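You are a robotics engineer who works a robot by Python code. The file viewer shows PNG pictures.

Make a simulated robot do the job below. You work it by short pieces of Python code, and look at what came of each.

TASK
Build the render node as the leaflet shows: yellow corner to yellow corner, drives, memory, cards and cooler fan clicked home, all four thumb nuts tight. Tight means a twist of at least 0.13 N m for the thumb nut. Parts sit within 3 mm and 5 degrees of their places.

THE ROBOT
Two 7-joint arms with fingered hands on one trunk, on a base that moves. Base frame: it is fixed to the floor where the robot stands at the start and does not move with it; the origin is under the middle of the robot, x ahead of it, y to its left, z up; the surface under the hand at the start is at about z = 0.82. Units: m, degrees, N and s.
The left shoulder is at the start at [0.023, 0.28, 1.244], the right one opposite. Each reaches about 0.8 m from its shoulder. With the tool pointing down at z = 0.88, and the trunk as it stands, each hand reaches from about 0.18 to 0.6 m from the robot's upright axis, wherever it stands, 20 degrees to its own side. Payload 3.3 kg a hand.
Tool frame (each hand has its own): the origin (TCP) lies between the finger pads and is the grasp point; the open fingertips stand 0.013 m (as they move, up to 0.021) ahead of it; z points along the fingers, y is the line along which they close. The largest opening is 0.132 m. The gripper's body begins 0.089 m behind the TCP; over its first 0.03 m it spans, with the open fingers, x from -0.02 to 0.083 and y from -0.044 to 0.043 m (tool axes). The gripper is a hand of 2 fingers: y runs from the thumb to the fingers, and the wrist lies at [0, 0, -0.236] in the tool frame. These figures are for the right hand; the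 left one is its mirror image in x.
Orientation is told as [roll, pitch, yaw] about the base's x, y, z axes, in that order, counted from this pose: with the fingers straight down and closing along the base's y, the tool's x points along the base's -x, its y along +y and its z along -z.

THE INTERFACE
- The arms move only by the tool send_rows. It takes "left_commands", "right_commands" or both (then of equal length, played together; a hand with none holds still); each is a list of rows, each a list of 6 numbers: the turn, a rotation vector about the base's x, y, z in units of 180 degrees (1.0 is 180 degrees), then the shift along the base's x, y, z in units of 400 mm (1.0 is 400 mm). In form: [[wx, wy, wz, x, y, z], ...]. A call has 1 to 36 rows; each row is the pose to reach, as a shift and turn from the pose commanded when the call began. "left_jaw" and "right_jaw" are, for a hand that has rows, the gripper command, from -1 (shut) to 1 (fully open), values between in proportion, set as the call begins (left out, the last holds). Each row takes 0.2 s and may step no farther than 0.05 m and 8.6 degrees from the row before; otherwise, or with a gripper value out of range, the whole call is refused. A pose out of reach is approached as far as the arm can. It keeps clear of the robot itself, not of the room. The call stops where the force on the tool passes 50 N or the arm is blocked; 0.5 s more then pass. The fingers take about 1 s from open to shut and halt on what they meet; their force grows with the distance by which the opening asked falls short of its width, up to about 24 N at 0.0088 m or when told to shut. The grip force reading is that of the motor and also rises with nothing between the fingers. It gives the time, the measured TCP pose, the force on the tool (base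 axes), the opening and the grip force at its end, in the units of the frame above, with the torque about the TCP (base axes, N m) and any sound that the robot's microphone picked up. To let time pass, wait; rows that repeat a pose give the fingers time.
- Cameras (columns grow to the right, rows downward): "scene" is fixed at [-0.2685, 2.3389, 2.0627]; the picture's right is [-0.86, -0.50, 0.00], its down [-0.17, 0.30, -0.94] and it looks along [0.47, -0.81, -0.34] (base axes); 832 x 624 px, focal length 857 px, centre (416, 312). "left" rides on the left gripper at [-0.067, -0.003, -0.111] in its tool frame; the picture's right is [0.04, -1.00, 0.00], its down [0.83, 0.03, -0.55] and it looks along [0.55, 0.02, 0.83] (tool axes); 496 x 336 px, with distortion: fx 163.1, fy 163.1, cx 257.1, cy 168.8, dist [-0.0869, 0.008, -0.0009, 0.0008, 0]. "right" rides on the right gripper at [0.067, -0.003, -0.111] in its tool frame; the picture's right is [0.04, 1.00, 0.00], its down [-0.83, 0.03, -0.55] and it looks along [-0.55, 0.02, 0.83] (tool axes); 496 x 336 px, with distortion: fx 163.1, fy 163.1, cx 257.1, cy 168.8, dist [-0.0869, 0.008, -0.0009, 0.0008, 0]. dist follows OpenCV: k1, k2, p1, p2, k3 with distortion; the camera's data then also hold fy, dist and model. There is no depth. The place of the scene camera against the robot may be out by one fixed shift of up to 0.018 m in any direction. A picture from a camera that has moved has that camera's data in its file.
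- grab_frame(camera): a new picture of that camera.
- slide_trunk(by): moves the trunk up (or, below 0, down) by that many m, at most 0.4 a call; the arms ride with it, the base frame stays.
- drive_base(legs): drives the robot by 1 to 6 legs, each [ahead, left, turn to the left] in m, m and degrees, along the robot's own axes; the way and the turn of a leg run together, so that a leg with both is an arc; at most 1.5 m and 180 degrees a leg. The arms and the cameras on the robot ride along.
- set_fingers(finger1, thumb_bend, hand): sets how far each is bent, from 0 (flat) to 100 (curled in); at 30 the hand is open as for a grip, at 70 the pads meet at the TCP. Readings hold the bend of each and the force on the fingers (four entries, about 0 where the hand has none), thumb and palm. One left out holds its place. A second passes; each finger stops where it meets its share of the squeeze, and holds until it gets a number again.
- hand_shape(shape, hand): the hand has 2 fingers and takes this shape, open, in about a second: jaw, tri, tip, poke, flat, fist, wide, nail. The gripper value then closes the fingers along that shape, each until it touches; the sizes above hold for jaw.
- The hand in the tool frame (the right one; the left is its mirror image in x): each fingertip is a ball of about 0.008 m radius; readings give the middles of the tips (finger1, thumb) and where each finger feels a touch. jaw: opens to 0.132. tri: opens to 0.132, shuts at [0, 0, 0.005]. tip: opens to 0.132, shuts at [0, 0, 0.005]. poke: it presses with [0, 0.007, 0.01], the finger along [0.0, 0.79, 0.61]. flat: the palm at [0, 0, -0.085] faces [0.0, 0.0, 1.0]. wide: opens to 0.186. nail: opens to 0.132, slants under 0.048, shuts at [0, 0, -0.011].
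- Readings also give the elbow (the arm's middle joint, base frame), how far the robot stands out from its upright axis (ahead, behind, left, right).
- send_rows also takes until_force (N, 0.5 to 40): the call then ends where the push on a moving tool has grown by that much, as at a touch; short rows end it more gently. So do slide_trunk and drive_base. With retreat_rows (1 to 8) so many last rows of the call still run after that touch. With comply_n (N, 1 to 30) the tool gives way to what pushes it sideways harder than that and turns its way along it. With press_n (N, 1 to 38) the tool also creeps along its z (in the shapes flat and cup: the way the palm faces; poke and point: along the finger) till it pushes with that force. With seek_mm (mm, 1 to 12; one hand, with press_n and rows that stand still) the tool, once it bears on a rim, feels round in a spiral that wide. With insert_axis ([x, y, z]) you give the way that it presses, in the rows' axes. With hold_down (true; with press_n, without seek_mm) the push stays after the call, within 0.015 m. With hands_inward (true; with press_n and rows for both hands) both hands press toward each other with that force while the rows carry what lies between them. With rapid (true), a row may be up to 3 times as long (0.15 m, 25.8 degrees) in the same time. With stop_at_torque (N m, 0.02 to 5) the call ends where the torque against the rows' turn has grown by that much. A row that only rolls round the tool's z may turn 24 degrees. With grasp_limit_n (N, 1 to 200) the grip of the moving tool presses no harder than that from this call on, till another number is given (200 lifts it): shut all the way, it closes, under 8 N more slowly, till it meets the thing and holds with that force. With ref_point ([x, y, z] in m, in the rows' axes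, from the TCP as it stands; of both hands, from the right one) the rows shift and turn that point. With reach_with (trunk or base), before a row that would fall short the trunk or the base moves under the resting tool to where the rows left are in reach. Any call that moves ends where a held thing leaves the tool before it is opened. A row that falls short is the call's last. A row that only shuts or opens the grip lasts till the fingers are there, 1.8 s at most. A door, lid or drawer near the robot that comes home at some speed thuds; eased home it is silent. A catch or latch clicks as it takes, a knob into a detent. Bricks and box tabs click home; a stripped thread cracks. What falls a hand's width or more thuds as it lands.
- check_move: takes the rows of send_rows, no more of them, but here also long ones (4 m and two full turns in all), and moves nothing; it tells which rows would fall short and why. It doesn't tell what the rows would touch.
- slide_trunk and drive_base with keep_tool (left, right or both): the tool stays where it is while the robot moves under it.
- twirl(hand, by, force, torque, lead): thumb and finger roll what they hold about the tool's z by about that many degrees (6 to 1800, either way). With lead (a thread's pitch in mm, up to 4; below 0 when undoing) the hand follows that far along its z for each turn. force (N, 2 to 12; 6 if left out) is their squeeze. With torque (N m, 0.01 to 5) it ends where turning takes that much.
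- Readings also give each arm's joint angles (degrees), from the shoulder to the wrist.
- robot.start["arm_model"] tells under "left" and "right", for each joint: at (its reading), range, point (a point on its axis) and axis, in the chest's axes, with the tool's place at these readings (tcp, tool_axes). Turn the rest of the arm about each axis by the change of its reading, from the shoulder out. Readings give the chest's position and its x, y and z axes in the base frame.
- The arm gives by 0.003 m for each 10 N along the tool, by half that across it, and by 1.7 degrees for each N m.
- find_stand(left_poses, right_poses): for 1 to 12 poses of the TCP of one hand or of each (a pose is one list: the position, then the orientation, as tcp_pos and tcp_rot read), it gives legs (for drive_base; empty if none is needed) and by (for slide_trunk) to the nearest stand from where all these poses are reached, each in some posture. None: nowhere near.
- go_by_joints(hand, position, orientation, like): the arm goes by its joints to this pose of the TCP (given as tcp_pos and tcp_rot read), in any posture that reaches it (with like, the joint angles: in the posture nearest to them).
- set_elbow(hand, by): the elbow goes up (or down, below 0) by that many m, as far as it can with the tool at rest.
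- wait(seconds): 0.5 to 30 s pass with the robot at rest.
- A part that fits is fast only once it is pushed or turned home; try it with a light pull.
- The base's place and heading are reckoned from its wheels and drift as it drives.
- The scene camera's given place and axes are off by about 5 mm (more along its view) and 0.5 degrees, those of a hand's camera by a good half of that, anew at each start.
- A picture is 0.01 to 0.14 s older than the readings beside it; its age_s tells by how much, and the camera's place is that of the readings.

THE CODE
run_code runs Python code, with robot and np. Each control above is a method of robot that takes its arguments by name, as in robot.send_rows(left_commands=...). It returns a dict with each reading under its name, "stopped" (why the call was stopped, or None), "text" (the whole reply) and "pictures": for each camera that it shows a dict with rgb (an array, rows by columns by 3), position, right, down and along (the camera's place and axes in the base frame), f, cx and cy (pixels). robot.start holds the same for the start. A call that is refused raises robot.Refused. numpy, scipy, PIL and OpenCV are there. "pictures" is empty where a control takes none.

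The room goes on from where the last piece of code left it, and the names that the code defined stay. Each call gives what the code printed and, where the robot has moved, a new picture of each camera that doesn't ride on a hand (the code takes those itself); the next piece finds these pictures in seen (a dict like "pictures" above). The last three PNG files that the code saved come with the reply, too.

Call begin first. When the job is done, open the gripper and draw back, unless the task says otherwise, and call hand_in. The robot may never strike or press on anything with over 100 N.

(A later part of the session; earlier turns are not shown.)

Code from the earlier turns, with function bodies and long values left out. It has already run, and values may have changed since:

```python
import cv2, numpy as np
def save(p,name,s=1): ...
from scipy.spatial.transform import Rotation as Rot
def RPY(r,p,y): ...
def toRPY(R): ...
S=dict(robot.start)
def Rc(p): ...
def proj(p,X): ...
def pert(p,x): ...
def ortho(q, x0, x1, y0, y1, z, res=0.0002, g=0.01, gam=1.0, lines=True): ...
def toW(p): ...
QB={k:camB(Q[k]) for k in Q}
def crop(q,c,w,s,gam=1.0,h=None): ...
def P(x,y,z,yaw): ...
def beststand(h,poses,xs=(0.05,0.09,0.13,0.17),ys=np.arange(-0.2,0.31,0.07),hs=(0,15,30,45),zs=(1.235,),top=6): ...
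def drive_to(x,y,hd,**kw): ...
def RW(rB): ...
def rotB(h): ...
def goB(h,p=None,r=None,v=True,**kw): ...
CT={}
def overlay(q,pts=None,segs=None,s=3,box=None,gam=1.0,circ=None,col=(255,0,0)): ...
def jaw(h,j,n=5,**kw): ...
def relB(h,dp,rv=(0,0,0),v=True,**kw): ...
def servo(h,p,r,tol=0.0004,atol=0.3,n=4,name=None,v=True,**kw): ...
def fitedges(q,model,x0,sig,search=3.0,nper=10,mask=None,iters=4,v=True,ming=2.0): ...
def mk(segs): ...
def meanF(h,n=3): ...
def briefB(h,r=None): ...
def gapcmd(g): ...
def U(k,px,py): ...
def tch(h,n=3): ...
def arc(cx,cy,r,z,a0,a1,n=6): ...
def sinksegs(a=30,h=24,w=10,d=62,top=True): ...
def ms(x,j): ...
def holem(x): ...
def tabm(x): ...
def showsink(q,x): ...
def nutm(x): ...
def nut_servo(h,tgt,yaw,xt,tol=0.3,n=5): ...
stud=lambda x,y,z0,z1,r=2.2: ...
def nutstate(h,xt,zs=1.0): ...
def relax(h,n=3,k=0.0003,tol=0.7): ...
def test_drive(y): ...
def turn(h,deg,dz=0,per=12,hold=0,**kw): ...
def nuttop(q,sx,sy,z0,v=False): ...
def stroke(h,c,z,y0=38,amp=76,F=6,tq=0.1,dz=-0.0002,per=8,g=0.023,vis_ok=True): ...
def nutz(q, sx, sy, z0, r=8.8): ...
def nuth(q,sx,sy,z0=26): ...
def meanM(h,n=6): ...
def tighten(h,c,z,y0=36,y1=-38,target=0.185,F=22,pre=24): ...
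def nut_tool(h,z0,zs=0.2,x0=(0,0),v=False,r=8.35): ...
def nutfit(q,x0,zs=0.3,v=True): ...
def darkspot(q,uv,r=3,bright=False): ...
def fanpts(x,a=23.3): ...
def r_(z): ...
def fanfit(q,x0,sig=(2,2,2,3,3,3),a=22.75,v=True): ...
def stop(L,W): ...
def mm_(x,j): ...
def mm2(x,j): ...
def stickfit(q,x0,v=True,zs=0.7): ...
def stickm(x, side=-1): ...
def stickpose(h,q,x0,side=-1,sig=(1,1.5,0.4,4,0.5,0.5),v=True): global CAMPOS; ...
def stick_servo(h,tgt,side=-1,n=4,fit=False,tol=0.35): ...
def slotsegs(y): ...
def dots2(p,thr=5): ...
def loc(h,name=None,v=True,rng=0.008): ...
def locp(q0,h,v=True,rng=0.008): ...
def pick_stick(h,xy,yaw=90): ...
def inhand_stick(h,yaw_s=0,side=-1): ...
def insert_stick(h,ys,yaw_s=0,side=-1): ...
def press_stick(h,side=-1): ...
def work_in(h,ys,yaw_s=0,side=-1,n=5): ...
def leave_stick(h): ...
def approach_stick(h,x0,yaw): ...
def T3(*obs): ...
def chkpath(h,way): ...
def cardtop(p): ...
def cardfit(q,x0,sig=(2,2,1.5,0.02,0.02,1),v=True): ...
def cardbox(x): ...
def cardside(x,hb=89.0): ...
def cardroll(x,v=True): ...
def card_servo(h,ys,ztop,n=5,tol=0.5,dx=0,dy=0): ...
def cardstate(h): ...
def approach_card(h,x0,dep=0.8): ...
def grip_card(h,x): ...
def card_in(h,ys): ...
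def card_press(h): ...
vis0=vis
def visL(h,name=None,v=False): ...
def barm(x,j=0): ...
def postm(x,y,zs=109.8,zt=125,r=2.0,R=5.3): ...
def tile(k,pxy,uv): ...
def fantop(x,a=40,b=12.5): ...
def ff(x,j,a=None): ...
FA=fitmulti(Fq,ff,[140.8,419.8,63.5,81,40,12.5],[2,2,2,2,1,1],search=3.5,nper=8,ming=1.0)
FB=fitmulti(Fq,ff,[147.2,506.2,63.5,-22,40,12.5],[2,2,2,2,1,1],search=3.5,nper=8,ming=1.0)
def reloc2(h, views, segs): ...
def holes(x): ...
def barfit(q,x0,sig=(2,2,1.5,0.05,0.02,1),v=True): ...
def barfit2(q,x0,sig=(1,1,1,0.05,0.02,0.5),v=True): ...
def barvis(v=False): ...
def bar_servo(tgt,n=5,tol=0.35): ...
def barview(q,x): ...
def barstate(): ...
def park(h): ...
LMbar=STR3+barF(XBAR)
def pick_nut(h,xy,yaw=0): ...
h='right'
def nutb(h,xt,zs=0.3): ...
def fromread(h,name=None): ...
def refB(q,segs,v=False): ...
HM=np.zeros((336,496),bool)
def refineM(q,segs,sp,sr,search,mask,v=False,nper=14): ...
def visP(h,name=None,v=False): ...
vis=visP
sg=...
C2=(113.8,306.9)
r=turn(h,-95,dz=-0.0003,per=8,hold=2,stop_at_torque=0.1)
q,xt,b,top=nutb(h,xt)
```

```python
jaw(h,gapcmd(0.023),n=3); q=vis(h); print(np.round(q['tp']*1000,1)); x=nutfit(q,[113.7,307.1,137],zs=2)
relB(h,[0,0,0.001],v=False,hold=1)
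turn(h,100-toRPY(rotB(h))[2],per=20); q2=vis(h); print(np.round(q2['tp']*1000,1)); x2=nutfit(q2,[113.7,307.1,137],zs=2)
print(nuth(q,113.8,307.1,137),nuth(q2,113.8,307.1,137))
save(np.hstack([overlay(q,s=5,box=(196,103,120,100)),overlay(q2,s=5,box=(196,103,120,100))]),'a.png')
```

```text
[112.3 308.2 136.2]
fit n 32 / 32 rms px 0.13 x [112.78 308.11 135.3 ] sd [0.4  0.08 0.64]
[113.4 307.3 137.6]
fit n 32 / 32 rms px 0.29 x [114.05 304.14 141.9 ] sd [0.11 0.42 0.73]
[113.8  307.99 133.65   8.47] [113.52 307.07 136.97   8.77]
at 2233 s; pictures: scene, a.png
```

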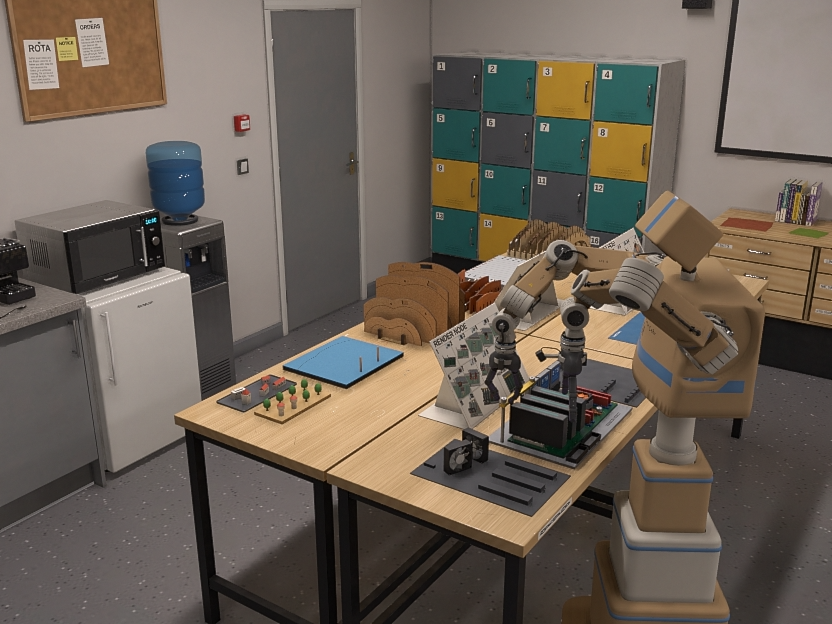

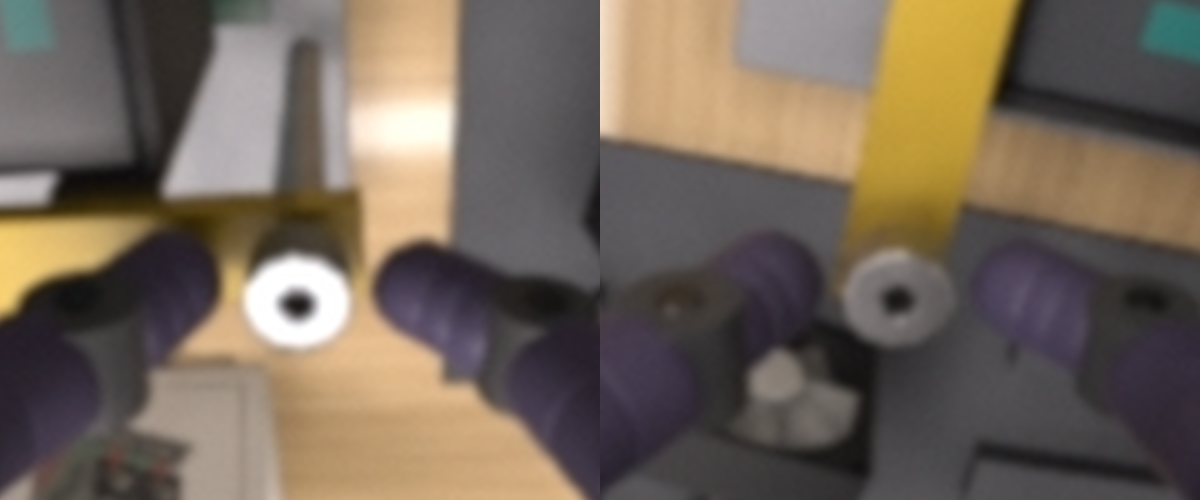

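```python
CC=(113.6,307.3)
for i in range(8):
    r=stroke(h,CC,137.8-0.15*i,y0=100,amp=105,F=6,tq=0.1,dz=0)
    if r['stopped']: break
jaw(h,gapcmd(0.023),n=3); q=vis(h); print(q['n'],np.round(q['tp']*1000,1),nuth(q,113.8,308,133))
save(overlay(q,s=6,box=(196,103,120,100)),'a.png')
```

```text
t 2238.6 start [113.4 307.3 137.5] n 10 gap 0.0134 0.0128 yaw -5.3 Mz -0.06 0.03 F [0.1, 0.6, 1.3] touch [[-1.3, 8.2, 5.3], [1.7, -7.8, 4.6]] 
t 2247.1 start [113.3 307.2 136.8] n 10 gap 0.0137 0.0135 yaw -4.8 Mz -0.03 0.0 F [-0.4, 3.2, 1.0] touch [[0.7, 8.5, 4.3], [-0.1, -7.8, 4.0]] 
t 2254.7 start [114.  307.6 136.8] n 10 gap 0.0147 0.0146 yaw -5.5 Mz -0.03 0.05 F [0.0, 0.3, 0.5] touch [[-0.3, 8.2, 4.8], [0.0, -8.2, 4.7]] 
t 2264.9 start [113.6 307.8 137.7] n 10 gap 0.0148 0.0139 yaw -5.2 Mz -0.03 0.05 F [0.9, -2.2, 3.0] touch [[0.1, 6.7, 4.5], [0.0, -8.5, 4.1]] 
t 2273.5 start [113.5 306.9 136.3] n 10 gap 0.0145 0.0138 yaw -5.4 Mz -0.03 0.07 F [0.1, 1.4, 0.0] touch [[-1.5, 9.0, 4.8], [1.4, -7.6, 4.3]] 
t 2281.4 start [114.  306.8 137.5] n 10 gap 0.0135 0.0136 yaw -5.2 Mz 0.0 0.01 F [-2.3, 2.5, 0.3] touch [[-0.2, 9.1, 5.5], [-0.5, -7.9, 4.0]] 
t 2290.2 start [114.  308.3 137.2] n 10 gap 0.0133 0.0146 yaw -5.2 Mz -0.03 0.03 F [0.0, 0.3, -0.7] touch [[0.8, 8.1, 4.6], [0.6, -8.4, 4.5]] 
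t 2298.6 start [113.7 307.  136.9] n 10 gap 0.0135 0.0141 yaw -4.9 Mz -0.02 0.0 F [-0.7, 0.8, 0.6] touch [[0.3, 9.1, 5.2], [0.5, -7.6, 4.8]] 
10 [113.  307.5 136.7] [113.8  308.05 132.02   8.45]
at 2300 s; pictures: scene, a.png
```

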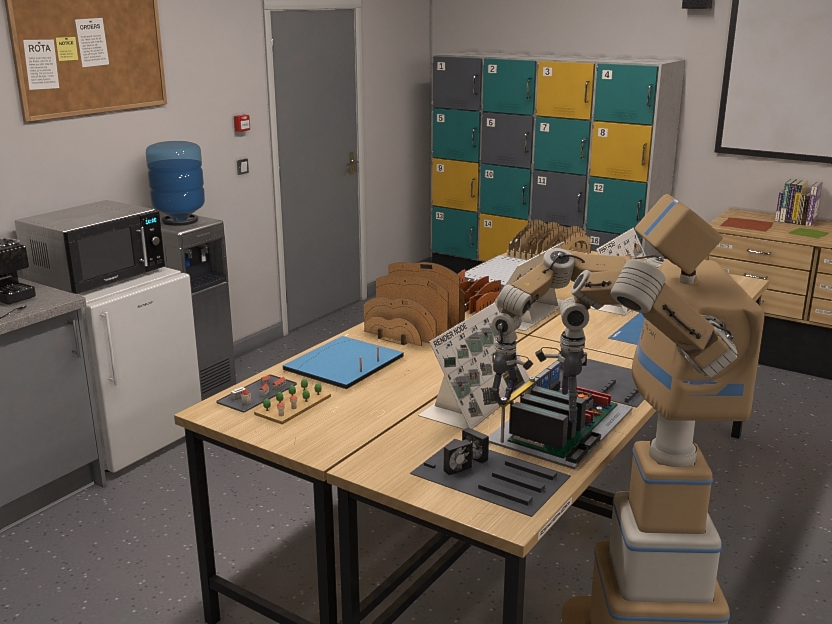

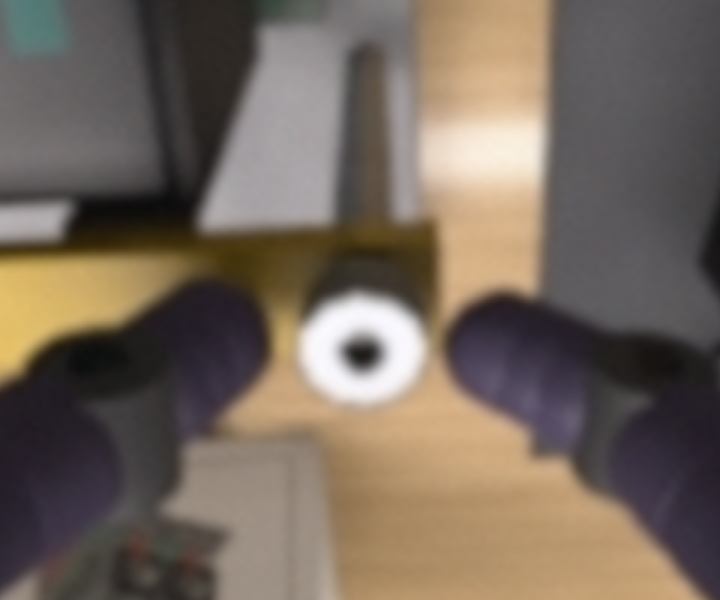

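```python
for i in range(9):
    r=stroke(h,CC,max(136.0,136.6-0.15*i),y0=100,amp=105,F=7,tq=0.1,dz=0)
    m,f=meanM(h,6); print('   Mz mean',np.round(m[2],3),np.round(f,1))
    if r['stopped'] or m[2]>0.055: break
jaw(h,gapcmd(0.023),n=3); q=vis(h); print(q['n'],np.round(q['tp']*1000,1),nuth(q,113.8,308,131))
save(overlay(q,s=6,box=(196,103,120,100)),'a.png')
```

```text
t 2308.4 start [113.7 306.5 137. ] n 10 gap 0.0138 0.0139 yaw -5.0 Mz 0.0 0.0 F [-1.0, -1.1, 0.1] touch [[-1.1, 8.5, 5.3], [0.7, -8.9, 4.0]] 
   Mz mean 0.017 [-1.  -0.7  0.2]
t 2319.8 start [112.9 307.7 136.4] n 10 gap 0.012 0.0116 yaw -5.3 Mz -0.04 -0.01 F [0.1, 0.7, 1.3] touch [[0.5, 8.1, 4.8], [-0.3, -7.6, 4.9]] 
   Mz mean 0.002 [0.6 0.8 0.2]
t 2331.5 start [114.4 307.6 136.6] n 10 gap 0.0126 0.0121 yaw -4.9 Mz -0.02 0.0 F [-0.7, -1.8, -2.1] touch [[-0.1, 8.4, 4.9], [0.5, -7.3, 5.0]] 
   Mz mean 0.02 [-1.7 -2.2 -1. ]
t 2342.0 start [113.1 307.8 135.8] n 10 gap 0.0131 0.013 yaw -5.3 Mz -0.03 0.02 F [-1.0, 1.7, 0.5] touch [[0.6, 9.0, 4.3], [-1.7, -7.0, 3.7]] 
   Mz mean 0.033 [ 0.5  1.5 -0.3]
t 2351.7 start [113.6 307.1 135.6] n 10 gap 0.0144 0.0145 yaw -5.0 Mz -0.02 0.01 F [-1.8, 0.7, 0.3] touch [[0.2, 9.2, 4.4], [0.6, -8.1, 4.1]] 
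   Mz mean 0.023 [-1.   0.8  0.4]
t 2362.2 start [114.1 307.4 135.2] n 10 gap 0.0147 0.0154 yaw -5.5 Mz -0.02 0.02 F [-0.7, 0.7, 0.9] touch [[0.3, 8.4, 3.7], [-0.8, -9.2, 3.7]] 
   Mz mean 0.025 [-0.1  0.8  1.3]
t 2372.5 start [113.8 307.6 136.3] n 10 gap 0.015 0.0147 yaw -5.1 Mz 0.0 0.07 F [0.8, 0.3, 0.5] touch [[0.2, 8.9, 5.2], [0.5, -8.2, 3.3]] 
   Mz mean 0.033 [0.3 1.2 0.2]
t 2384.2 start [113.6 307.1 135.6] n 10 gap 0.0145 0.014 yaw -5.0 Mz -0.02 0.12 F [1.1, 0.9, 1.2] touch [[-0.8, 9.5, 5.1], [1.8, -7.8, 4.5]] stopped in row 16 (right hand): the torque grew by the amount asked; the commanded pose is now the measured one
   Mz mean 0.103 [ 0.6  0.8 -0.2]
10 [112.7 307.6 135.8] [113.8  308.1  130.39   8.46]
at 2387 s; pictures: scene, a.png
```

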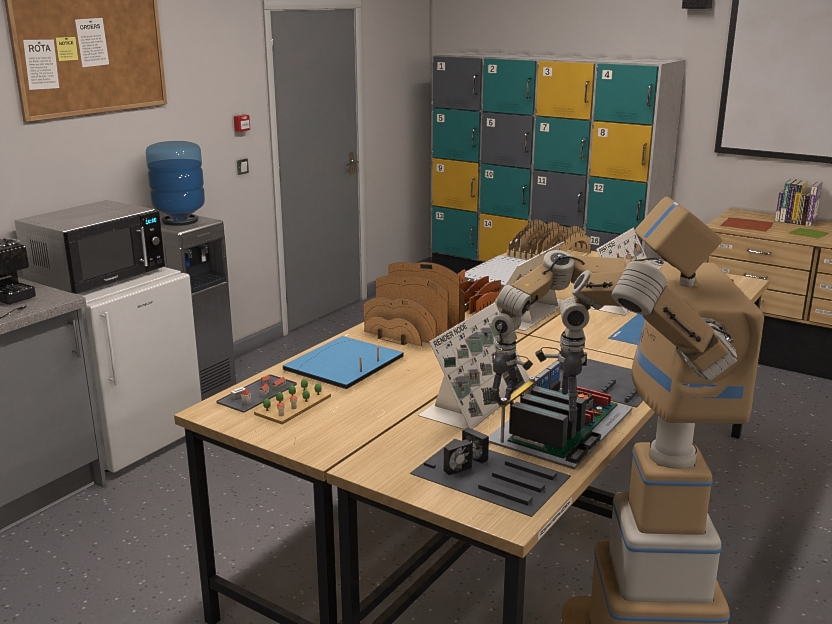

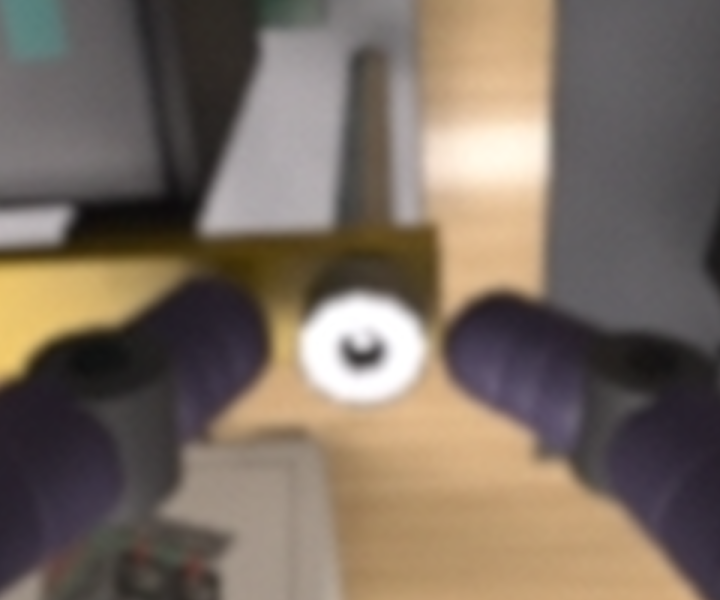

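```python
mz=tighten(h,CC,135.3,y0=108,y1=25,target=0.19,F=22,pre=16); print(mz)
tch(h,3)
```

```text
free [-0.     0.008 -0.006] tcp [112.8 307.2 134.5] 10
2399.4 92.2 Mz 0.111 F [ 1.7 -0.5 -0.2] gap 0.0132 21.6 
2401.9 87.3 Mz 0.121 F [ 1.8 -0.8 -0.9] gap 0.0132 21.7 
2404.2 82.3 Mz 0.121 F [ 2.  -0.5 -0.9] gap 0.0132 21.9 
2406.5 77.2 Mz 0.126 F [ 2.  -1.3 -0.8] gap 0.0132 21.3 
2408.8 72.6 Mz 0.156 F [ 2.  -1.3  0.2] gap 0.0132 22.4 
2411.1 67.2 Mz 0.148 F [0.9 0.9 0.2] gap 0.0132 21.9 
2413.4 62.2 Mz 0.153 F [0.4 1.1 0.1] gap 0.0132 22.1 
2415.7 57.2 Mz 0.154 F [ 0.2  0.8 -2.2] gap 0.0133 21.8 
2418.6 52.2 Mz 0.176 F [ 0.2  1.3 -0.1] gap 0.0133 22.2 
2420.9 47.1 Mz 0.203 F [ 0.6  2.8 -0.3] gap 0.0131 22.1 
  confirm 0.19
0.18999999999999997
t 2425.4 touch [[-0.6, 7.8, 4.5], [0.9, -8.0, 4.2]] gap 0.0131 ff [21.9, 0.1, 0.0, 0.0, 20.9, 0.0] tips [[-0.3, 12.7, 5.6], [-0.2, -14.4, 4.5]]
at 2425 s; pictures: scene
```

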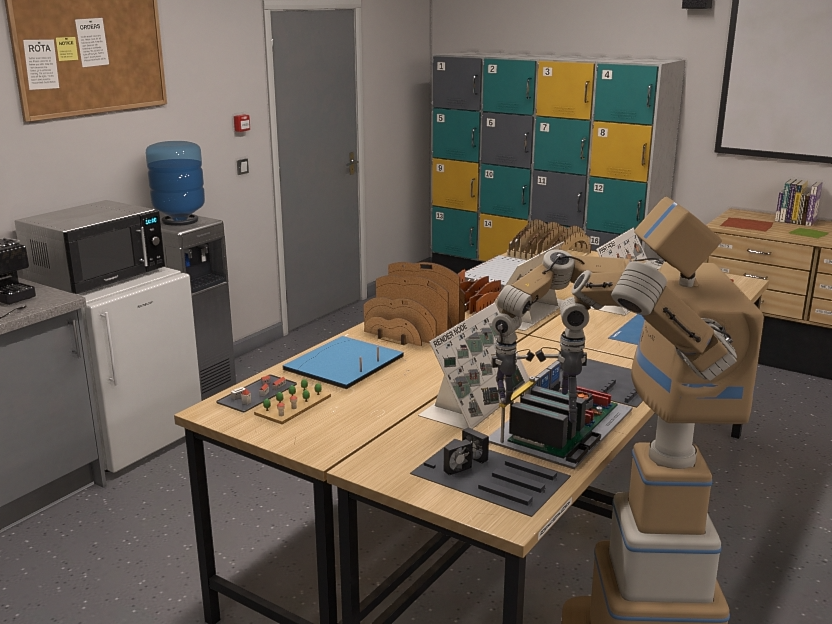

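```python
turn(h,-5,per=6,hold=1,stop_at_torque=0.2); m,f=meanM(h,12); print('Mz',np.round(m,3),np.round(f,1))
jaw(h,gapcmd(0.024),n=4); m0,f0=meanM(h,10); print('free',np.round(m0,3))
relB(h,[0,0,0.035]); 
goB(h,np.array([113.6,125.0,170])/1000,[0,0,90]); vis=vis0
q=servo(h,np.array([113.5,125.0,152])/1000,[0,0,100],tol=0.001,n=2)
q=servo(h,np.array([113.5,125.0,137])/1000,[0,0,100],tol=0.001,n=2,step=0.004,until_force=4)
mz=tighten(h,(113.5,125.0),135.3,y0=100,y1=50,target=0.18,F=22,pre=10); print(mz)
```

```text
Mz [0.032 0.031 0.193] [-0.8  2.7 -0.4]
free [ 0.001  0.007 -0.005]
r t 2435.2 B [109.8 306.1 169.8] [-0.2  0.2 42.1] F [ 0.6 -0.8 -0.8] M [ 0.    0.   -0.01] gap 0.0226 gf 0.0  
r t 2437.0 B [113.6 126.3 171.5] [ 0.2 -0.2 90. ] F [-0.5  0.4  0.1] M [-0.02  0.02  0.  ] gap 0.0226 gf 0.1  
 servo n 19 err [ -0.32  -0.75 -18.61] [-0.34 -0.14 10.1 ] read-vis [-0.3  0.5  0.9]
 servo n 21 err [-1.41 -0.39 -0.47] [ 0.21  0.18 -0.06] read-vis [ 0.6 -0.5  0.6]
 servo n 20 err [-0.99  0.44  1.06] [ 0.18  0.22 -0.09] read-vis [-0.1 -0.9  0.3]
 servo n 20 err [ -1.08   0.41 -13.91] [ 0.19  0.21 -0.06] read-vis [-0.2 -0.9  0.3]
 servo n 22 err [-0.6   0.28  0.68] [-0.16 -0.25  0.31] read-vis [0.4 0.1 1.9]
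 servo n 20 err [ 1.01 -0.69 -1.25] [-0.16 -0.21 -0.11] read-vis [0.6 0.  0.7]
free [-0.009  0.001  0.004] tcp [113.4 125.  135.1] 19
2450.0 90.0 Mz 0.099 F [-0.  -3.7  0. ] gap 0.0135 22.0 
2452.6 82.0 Mz 0.066 F [-1.4 -5.9  0.1] gap 0.0133 21.5 
2455.3 74.0 Mz 0.104 F [-2.4 -6.5 -0.4] gap 0.0134 22.3 
2457.7 69.1 Mz 0.044 F [-2.8 -3.5 -0.2] gap 0.0133 22.1 
2460.2 61.2 Mz 0.141 F [-2.3 -2.8  0.2] gap 0.0133 21.9 
2462.5 56.2 Mz 0.184 F [-2.2 -1.9  0.1] gap 0.0133 22.3 
  confirm 0.203
0.20299999999999999
at 2466 s; pictures: scene
```

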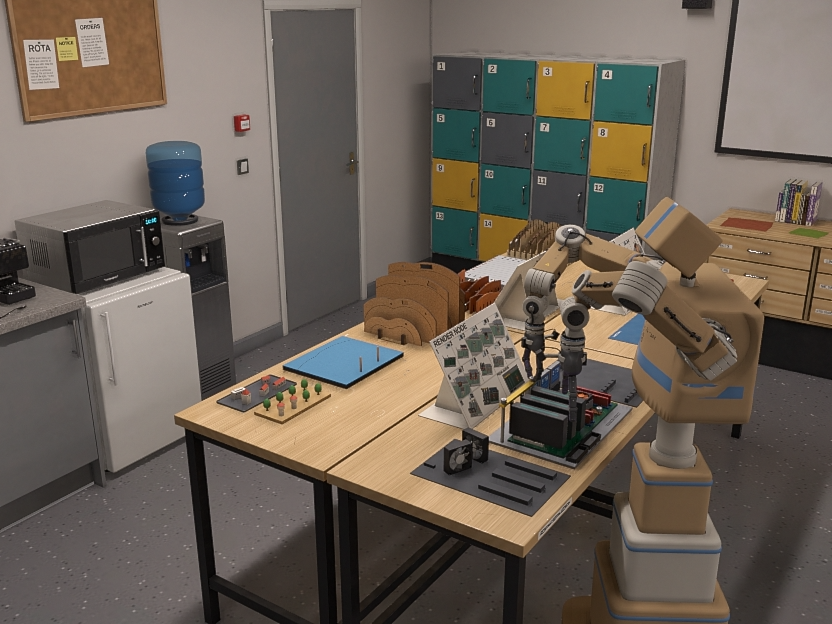

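```python
jaw(h,gapcmd(0.026),n=4); relB(h,[0,0,0.04])
goB(h,np.array([113.6,260,175])/1000,[0,0,0]); q=vis(h,'LF1')
save(overlay(q,s=2),'a.png')
print([k for k in QB.keys()])
```

```text
r t 2467.9 B [113.8 124.8 178.7] [ 0.2  0.  56.1] F [-0.1 -0.2  0.4] M [0.01 0.   0.01] gap 0.028 gf 0.0  
r t 2470.7 B [114.3 260.2 172.7] [-0.5  0.2 -0.2] F [0.4 0.3 0.4] M [0.   0.   0.02] gap 0.0281 gf 0.0  
['t5', 'cl9', 't4', 'cl3', 'cl4', 'cl8', 'cl0', 'cl1', 'cl2', 'cl5', 'cl6', 'b1', 'b2', 'b3', 'm0', 'm1', 'm2', 'm3', 'm4', 'm5', 'cr0', 'cr1', 'cr2', 'cr3', 'cr4', 'cr5', 'cr6', 'cr7', 'cr8', 'c1', 'c2', 'c3', 'd1', 'd2', 'd3', 'd4', 'h1', 'e1', 'e2', 'e3', 's1', 's2', 's3', 's4', 's5', 'n1', 'i1', 'i2', 'i3', 'now', 'sinktop1', 'sinktop2', 'sinktop3', 'fan1', 'fan2', 'fan3', 'mem1', 'mem2', 'mem3', 'aftermem', 'L0', 'L1', 'L2', 'L3', 'L4', 'L5', 'L6', 'L7', 'L9', 'L10', 'L11', 'L12', 'L13', 'L14', 'R1', 'R2', 'L15', 'L16', 'L17', 'P1', 'P2', 'P3', 'P4', 'F1', 'F2', 'F3', 'F4', 'P1r', 'P2r', 'P3r', 'P4r', 'P5', 'F5', 'P6', 'P7', 'P1a', 'P1b', 'P1c', 'P1d', 'P2a', 'P2b', 'N4', 'LF1']
at 2471 s; pictures: scene, a.png
```

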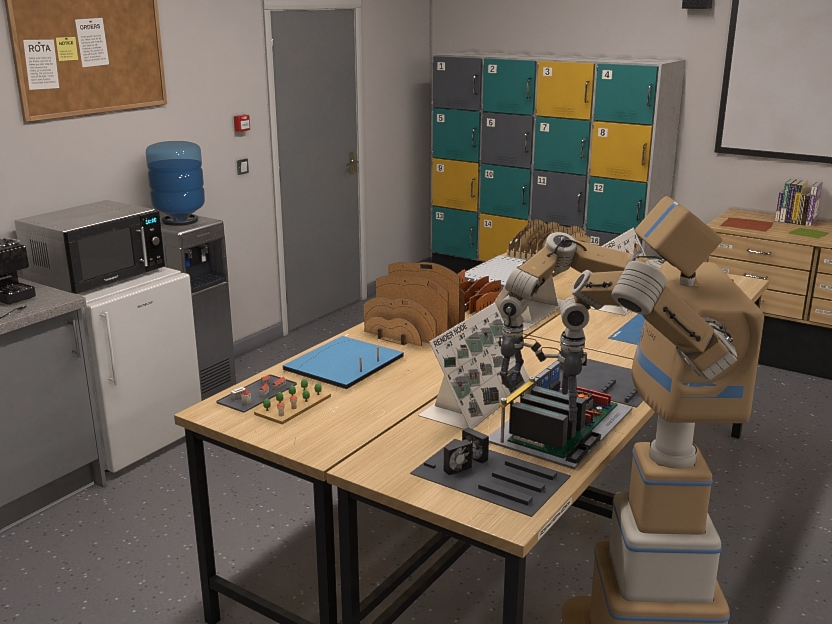

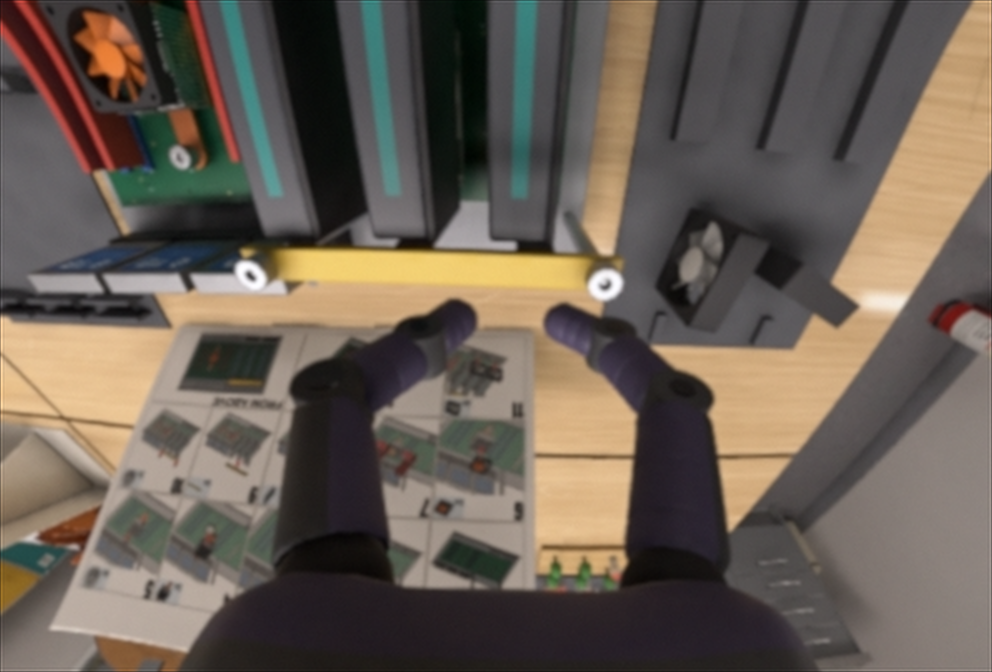

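```python
ims=[]
for k in ['L1','L2','L3','L4','L5','L15','L16']:
    q=QB[k]; print(k,np.round(q['position']*1000),q.get('n'))
ims=[ortho(QB[k],-0.135,-0.055,0.09,0.31,0.0,res=0.00022,gam=0.6) for k in ['L1','L2','L3','L4','L5','L15']]
print([i.shape for i in ims])
save(np.vstack(ims[:3]),'a.png'); save(np.vstack(ims[3:]),'b.png')
```

```text
L1 [ 63. 218. 281.] 44
L2 [ 47. 212. 188.] 45
L3 [ 45. 153. 201.] 52
L4 [ 64. 257. 283.] 44
L5 [ 82. 394. 286.] 26
L15 [ 65. 195. 268.] 22
L16 [ 95. 259. 259.] -7
[(364, 1000, 3), (364, 1000, 3), (364, 1000, 3), (364, 1000, 3), (364, 1000, 3), (364, 1000, 3)]
at 2471 s; pictures: a.png, b.png
```

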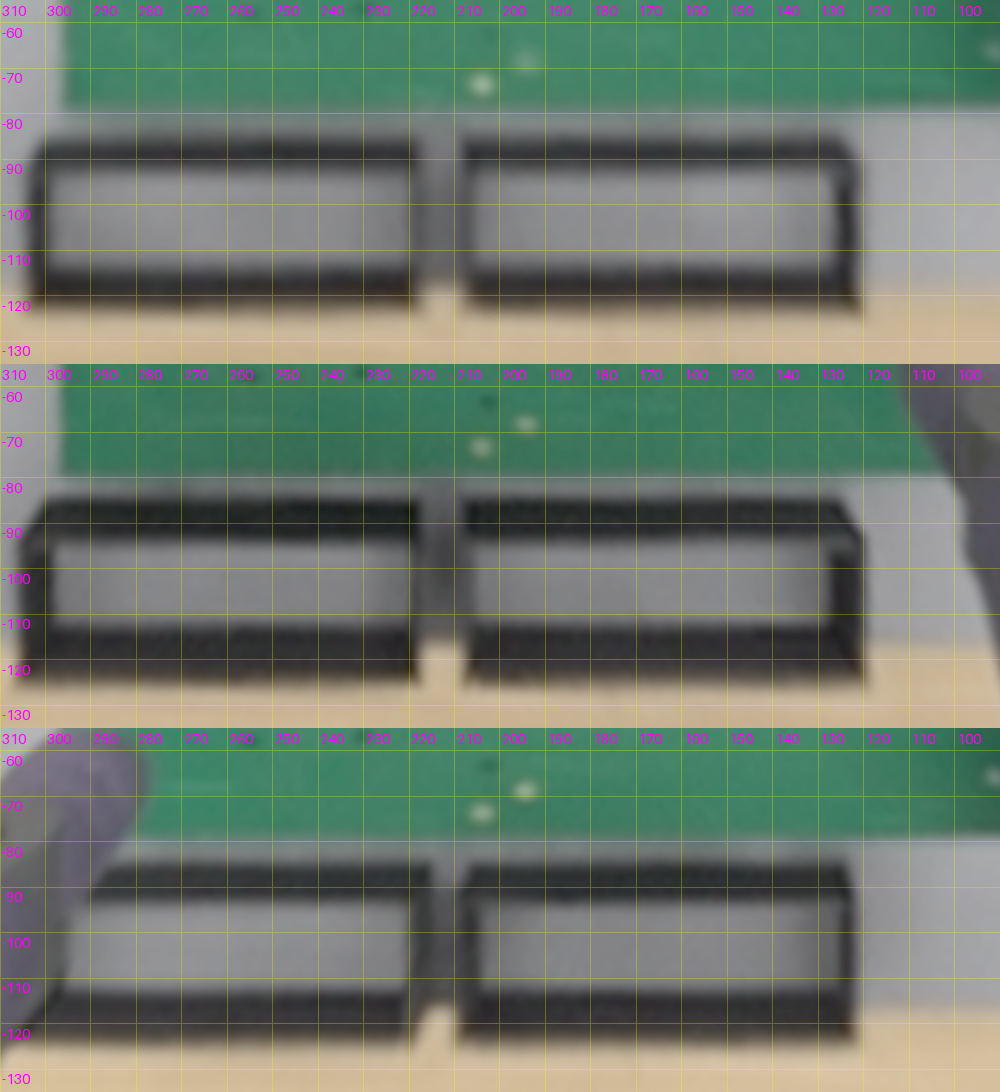

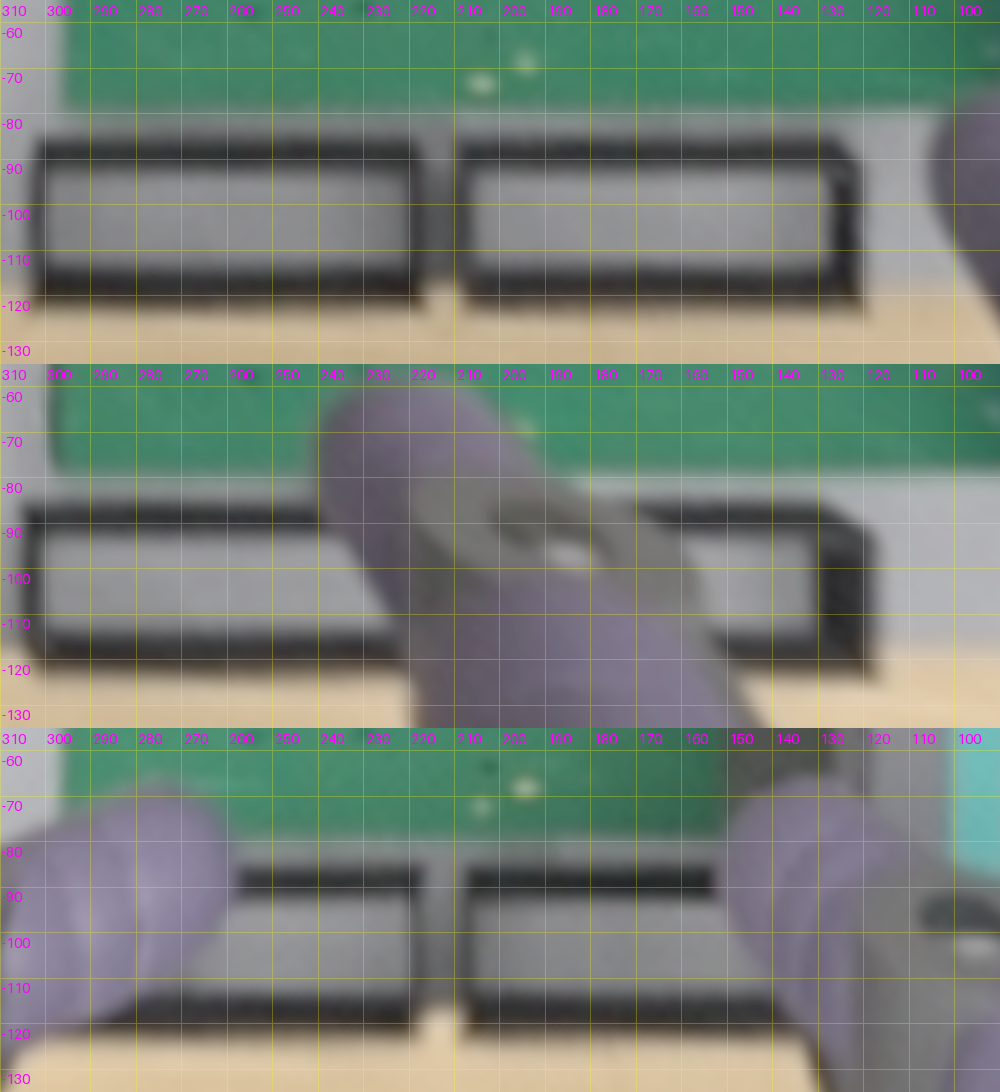

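```python
print(FA,FB)
ims=[]
for k in ['F1','F2','F3','F4','F5']:
    q=QB[k]; print(k,np.round(q['position']*1000),np.round(q['along'],2))
    uv=proj(q,np.array([145,462,30])/1000)[0]
    ims.append(crop(q,uv,170,3.5,gam=0.6,h=140))
ims.append(np.zeros_like(ims[0]))
save(np.vstack([np.hstack(ims[:2]),np.hstack(ims[2:4])]),'a.png'); save(ims[4],'b.png')
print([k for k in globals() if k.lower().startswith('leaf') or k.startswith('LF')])
```

```text
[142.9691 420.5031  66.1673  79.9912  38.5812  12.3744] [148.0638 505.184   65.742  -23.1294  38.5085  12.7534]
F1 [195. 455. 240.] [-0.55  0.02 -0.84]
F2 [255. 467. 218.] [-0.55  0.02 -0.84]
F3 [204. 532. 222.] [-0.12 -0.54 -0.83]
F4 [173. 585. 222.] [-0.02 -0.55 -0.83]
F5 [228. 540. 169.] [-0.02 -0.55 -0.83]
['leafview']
at 2471 s; pictures: a.png, b.png
```

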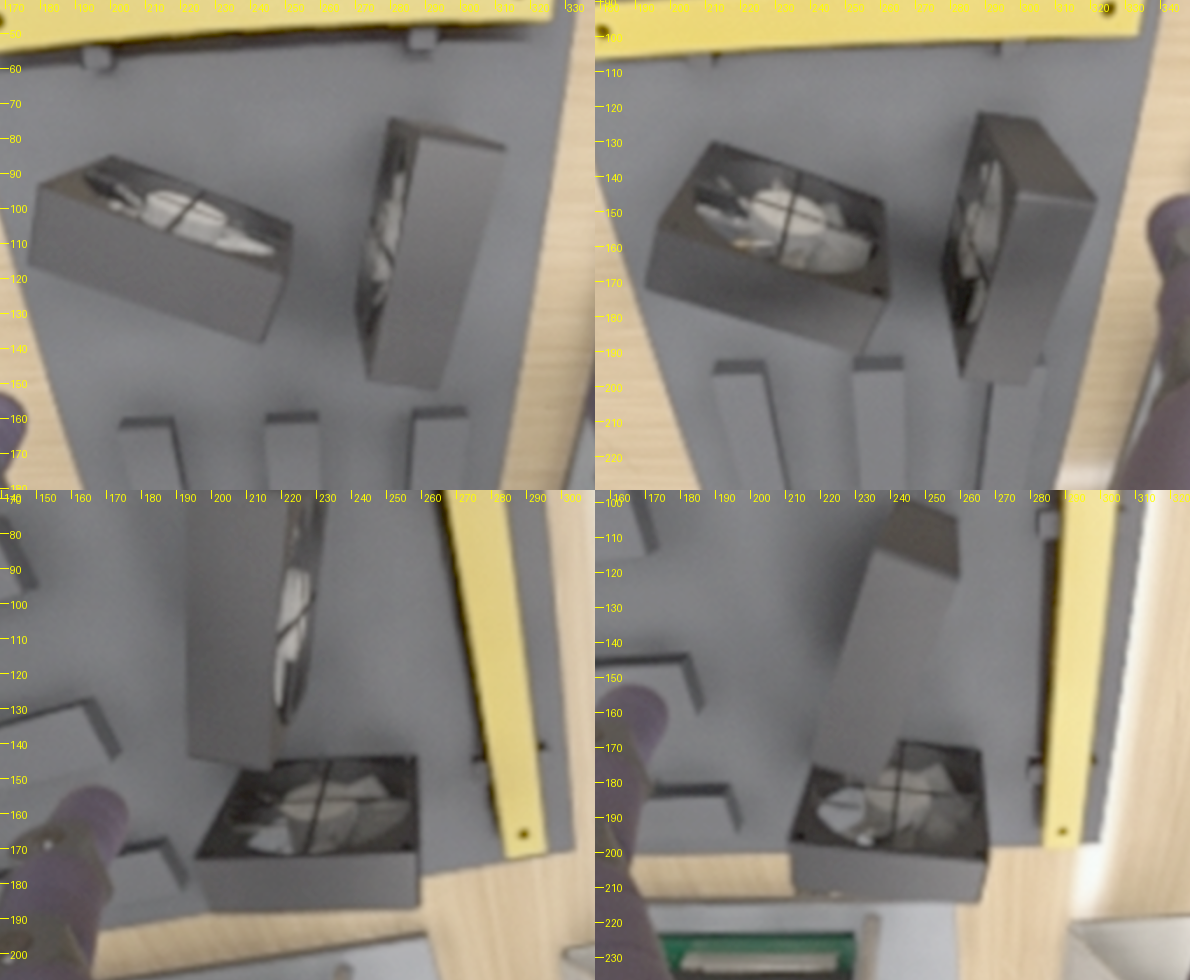

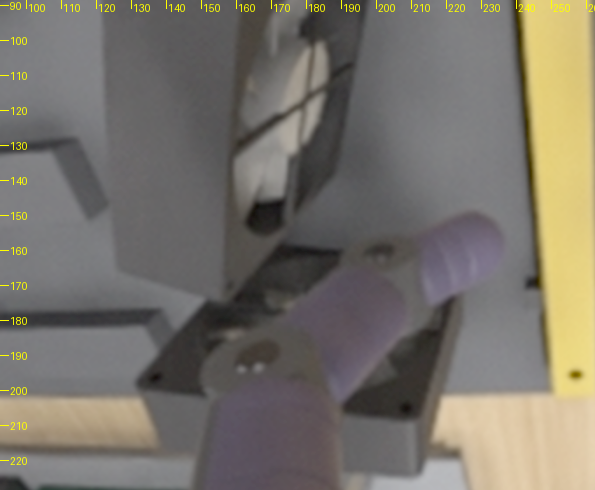

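```python
def PR(p,R): return [float(a) for a in toW(np.array(p)/1000)]+[float(a) for a in toRPY(RW(R))]
def unwrap(pose,ref):
    pose=list(pose); pose[5]=(pose[5]-ref+180)%360-180+ref; return pose
def Rpin(yaw,lean):  # yaw of hand; lean: wrist leans toward camera side (tool -x for left)
    return RPY(0,0,yaw)@Rot.from_euler('y',lean,degrees=True).as_matrix()
print(Rpin(90,25)[:,2])
poses1=[P(0.148,0.505,0.06,157),P(0.148,0.505,0.17,157),P(-0.02,0.40,0.17,180),P(-0.102,0.167,0.065,180),P(-0.102,0.167,0.12,180)]
beststand('left',poses1,xs=(0.03,0.07,0.11,0.15),ys=np.arange(0.0,0.41,0.08),hs=(-30,-15,0,15,30),zs=(1.235,1.29),top=6)
poses2=[unwrap(PR([112,426,62],Rpin(170,25)),170),unwrap(PR([112,426,150],Rpin(170,25)),170),PR([-102,291,68],Rpin(90,25)),PR([-102,291,120],Rpin(90,25))]
print(np.round(poses2,2))
beststand('left',poses2,xs=(0.03,0.07,0.11,0.15),ys=np.arange(0.0,0.41,0.08),hs=(-30,-15,0,15,30),zs=(1.235,1.29),top=6)
beststand('left',poses1+poses2,xs=(0.03,0.07,0.11,0.15),ys=np.arange(0.0,0.41,0.08),hs=(-30,-15,0,15,30),zs=(1.235,1.29),top=6)
```

```text
[-0.     -0.4226 -0.9063]
12.1 (0.07, 0.24, -30, 1.29) [21, 12, 17, 15, 15]
11.6 (0.11, 0.08, -15, 1.29) [20, 12, 13, 23, 20]
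11.5 (0.03, 0.24, -30, 1.29) [18, 12, 17, 17, 17]
10.5 (0.11, 0.16, -15, 1.29) [22, 14, 19, 10, 11]
10.0 (0.11, 0.16, -15, 1.235) [18, 10, 18, 11, 12]
9.4 (0.03, 0.16, -30, 1.29) [15, 9, 10, 24, 25]
[[  0.64   0.38   0.9    0.    25.   166.27]
 [  0.64   0.38   0.99   0.    25.   166.27]
 [  0.41   0.26   0.91  -0.    25.    86.27]
 [  0.41   0.26   0.96  -0.    25.    86.27]]
31.8 (0.15, 0.0, 15, 1.29) [39, 33, 34, 32]
30.9 (0.07, 0.08, 0, 1.29) [38, 32, 36, 31]
30.7 (0.07, 0.16, 0, 1.29) [36, 31, 37, 34]
30.6 (0.07, 0.0, 0, 1.29) [37, 32, 34, 31]
29.0 (0.15, 0.08, 15, 1.29) [36, 33, 35, 29]
29.0 (0.03, 0.08, 0, 1.235) [31, 29, 34, 32]
11.5 (0.03, 0.24, -30, 1.29) [18, 12, 17, 17, 17, 32, 23, 20, 13]
7.7 (0.03, 0.16, -30, 1.29) [15, 9, 10, 24, 25, 36, 22, 14, 8]
6.5 (0.03, 0.24, -30, 1.235) [16, 6, 14, 17, 18, 26, 18, 13, 9]
6.3 (0.11, 0.16, -15, 1.29) [22, 14, 19, 10, 11, 33, 25, 13, 6]
5.4 (0.07, 0.24, -30, 1.29) [21, 12, 17, 15, 15, 30, 20, 12, 5]
4.0 (0.11, 0.08, -15, 1.29) [20, 12, 13, 23, 20, 37, 25, 11, 4]
at 2471 s; pictures: none, as the robot has not moved
```

```python
relB('right',[-0.02,-0.02,0.05]); park('right'); park('left')
drive_to(0.11,0.14,-15)
h='left'; print(S['left_hand_shape'] if 'left_hand_shape' in S else [k for k in S if 'shape' in k]); briefB(h); briefB('right')
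q=fromread(h); save(overlay(q,segs=[list(s) for s in LMbar],s=2),'a.png')
```

```text
r t 2472.2 B [ 95.5 240.1 220.6] [-0.4  0.1 -0.2] F [0.2 0.3 0.6] M [-0.02  0.02  0.02] gap 0.0281 gf 0.0  
drive None [0.108, 0.1344, -16.0] [0.1162, 0.1336, 1.3]
['left_shape', 'right_shape']
l t 2478.1 B [-24.7 277.1 290. ] [  0.    0.  -12.5] F [-0.5  0.6 -0.5] M [ 0.02 -0.03 -0.01] gap 0.1319 gf 0.0  
r t 2478.1 B [-110.6 -112.2  293.6] [  0.    0.  -12.3] F [ 0.3 -0.4  0.9] M [-0.    0.01  0.02] gap 0.0281 gf 0.1
at 2478 s; pictures: scene, a.png
```

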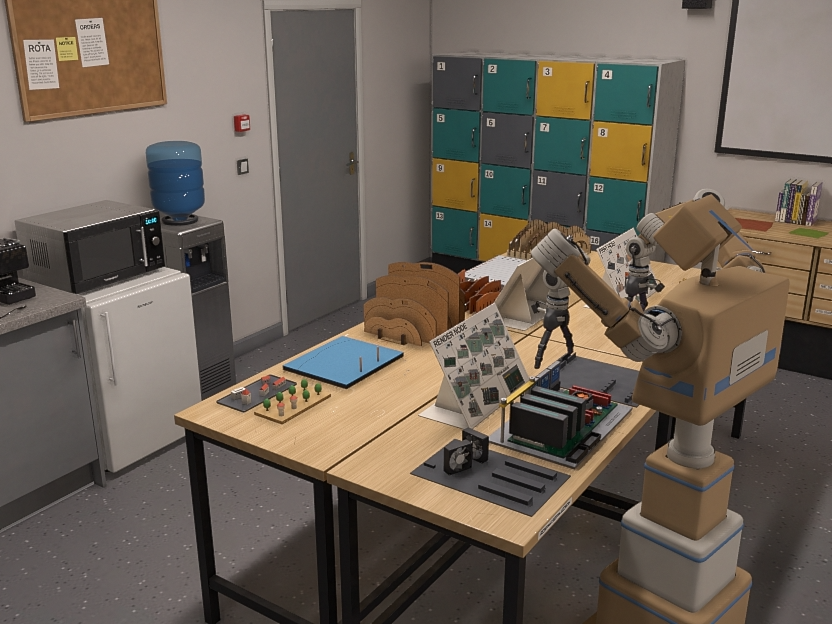

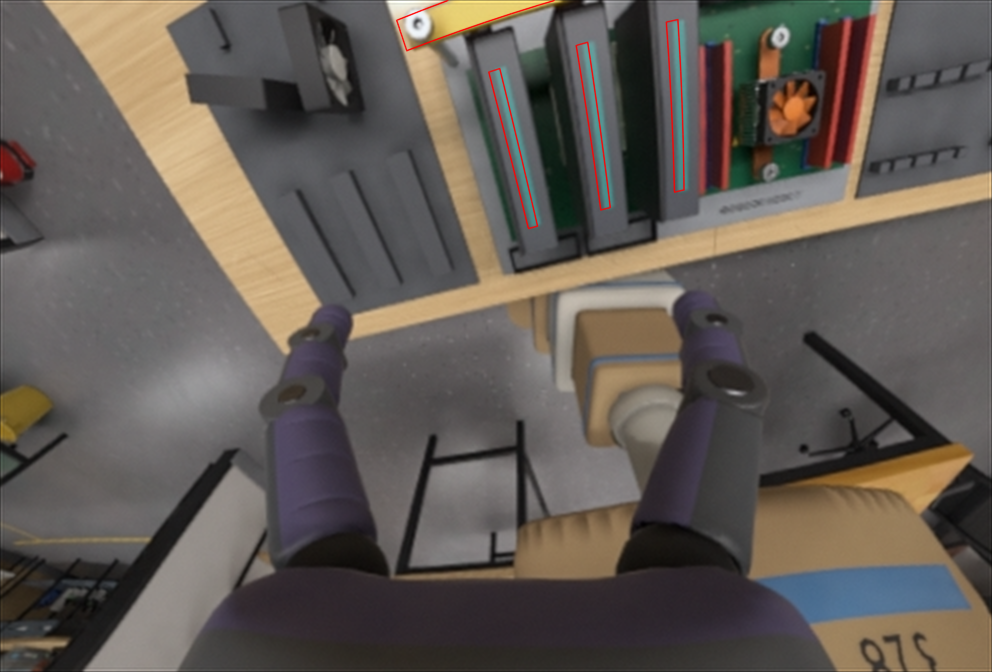

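```python
q=reloc2(h,[([40,200,190],[0,0,0]),([20,200,190],[0,0,90])],LMbar)
print(chkpath(h,[([-80,215,170],0),([-80,215,170],90)]))
goB(h,np.array([-80,215,170])/1000,[0,0,90])
turn(h,90,per=15); briefB(h)
q=fromread(h); q=refB(q,LMbar,v=True); QB['H1']=q; print(np.round(q['tp']*1000,1))
save(overlay(q,segs=[list(s) for s in LMbar],s=2,gam=0.7),'a.png')
```

```text
fit n 148 / 160 rms px 0.4 x [ 0.04  0.7  -0.16  0.17 -0.   -0.08] sd [0.48 0.4  0.16 0.1  0.12 0.06]
  d [ 0.75  4.23 -0.83] [-0.08  0.19  0.56]
fit n 75 / 160 rms px 0.66 x [ 0.12 -0.26  3.62 -0.04  0.36  0.01] sd [0.91 0.71 0.28 0.17 0.23 0.12]
  d [ 1.63 -5.96 -2.64] [ 0.19 -0.41  0.83]
T change [-3.5  1.5  1.7] -0.7
9 every row is in reach
left fingertips at the last pose, as now bent (base frame): [[0.425, 0.108, 1.005], [0.435, 0.257, 1.006]]
True
l t 2483.5 B [-79.8 217.7 170.1] [-0.2  0.2 90.4] F [-1.4 -0.3 -0.1] M [-0.02  0.02  0.02] gap 0.1319 gf 0.0  
l t 2485.2 B [-80.8 216.5 171.7] [  -0.1    0.2 -179.8] F [-0.1 -0.2  0.4] M [0.   0.   0.02] gap 0.1319 gf 0.0  
fit n 91 / 160 rms px 0.49 x [-0.07  0.59  0.82 -0.01  0.03 -0.  ] sd [0.38 0.56 0.63 0.09 0.08 0.08]
[-80.1 212.8 169. ]
at 2485 s; pictures: scene, a.png
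```

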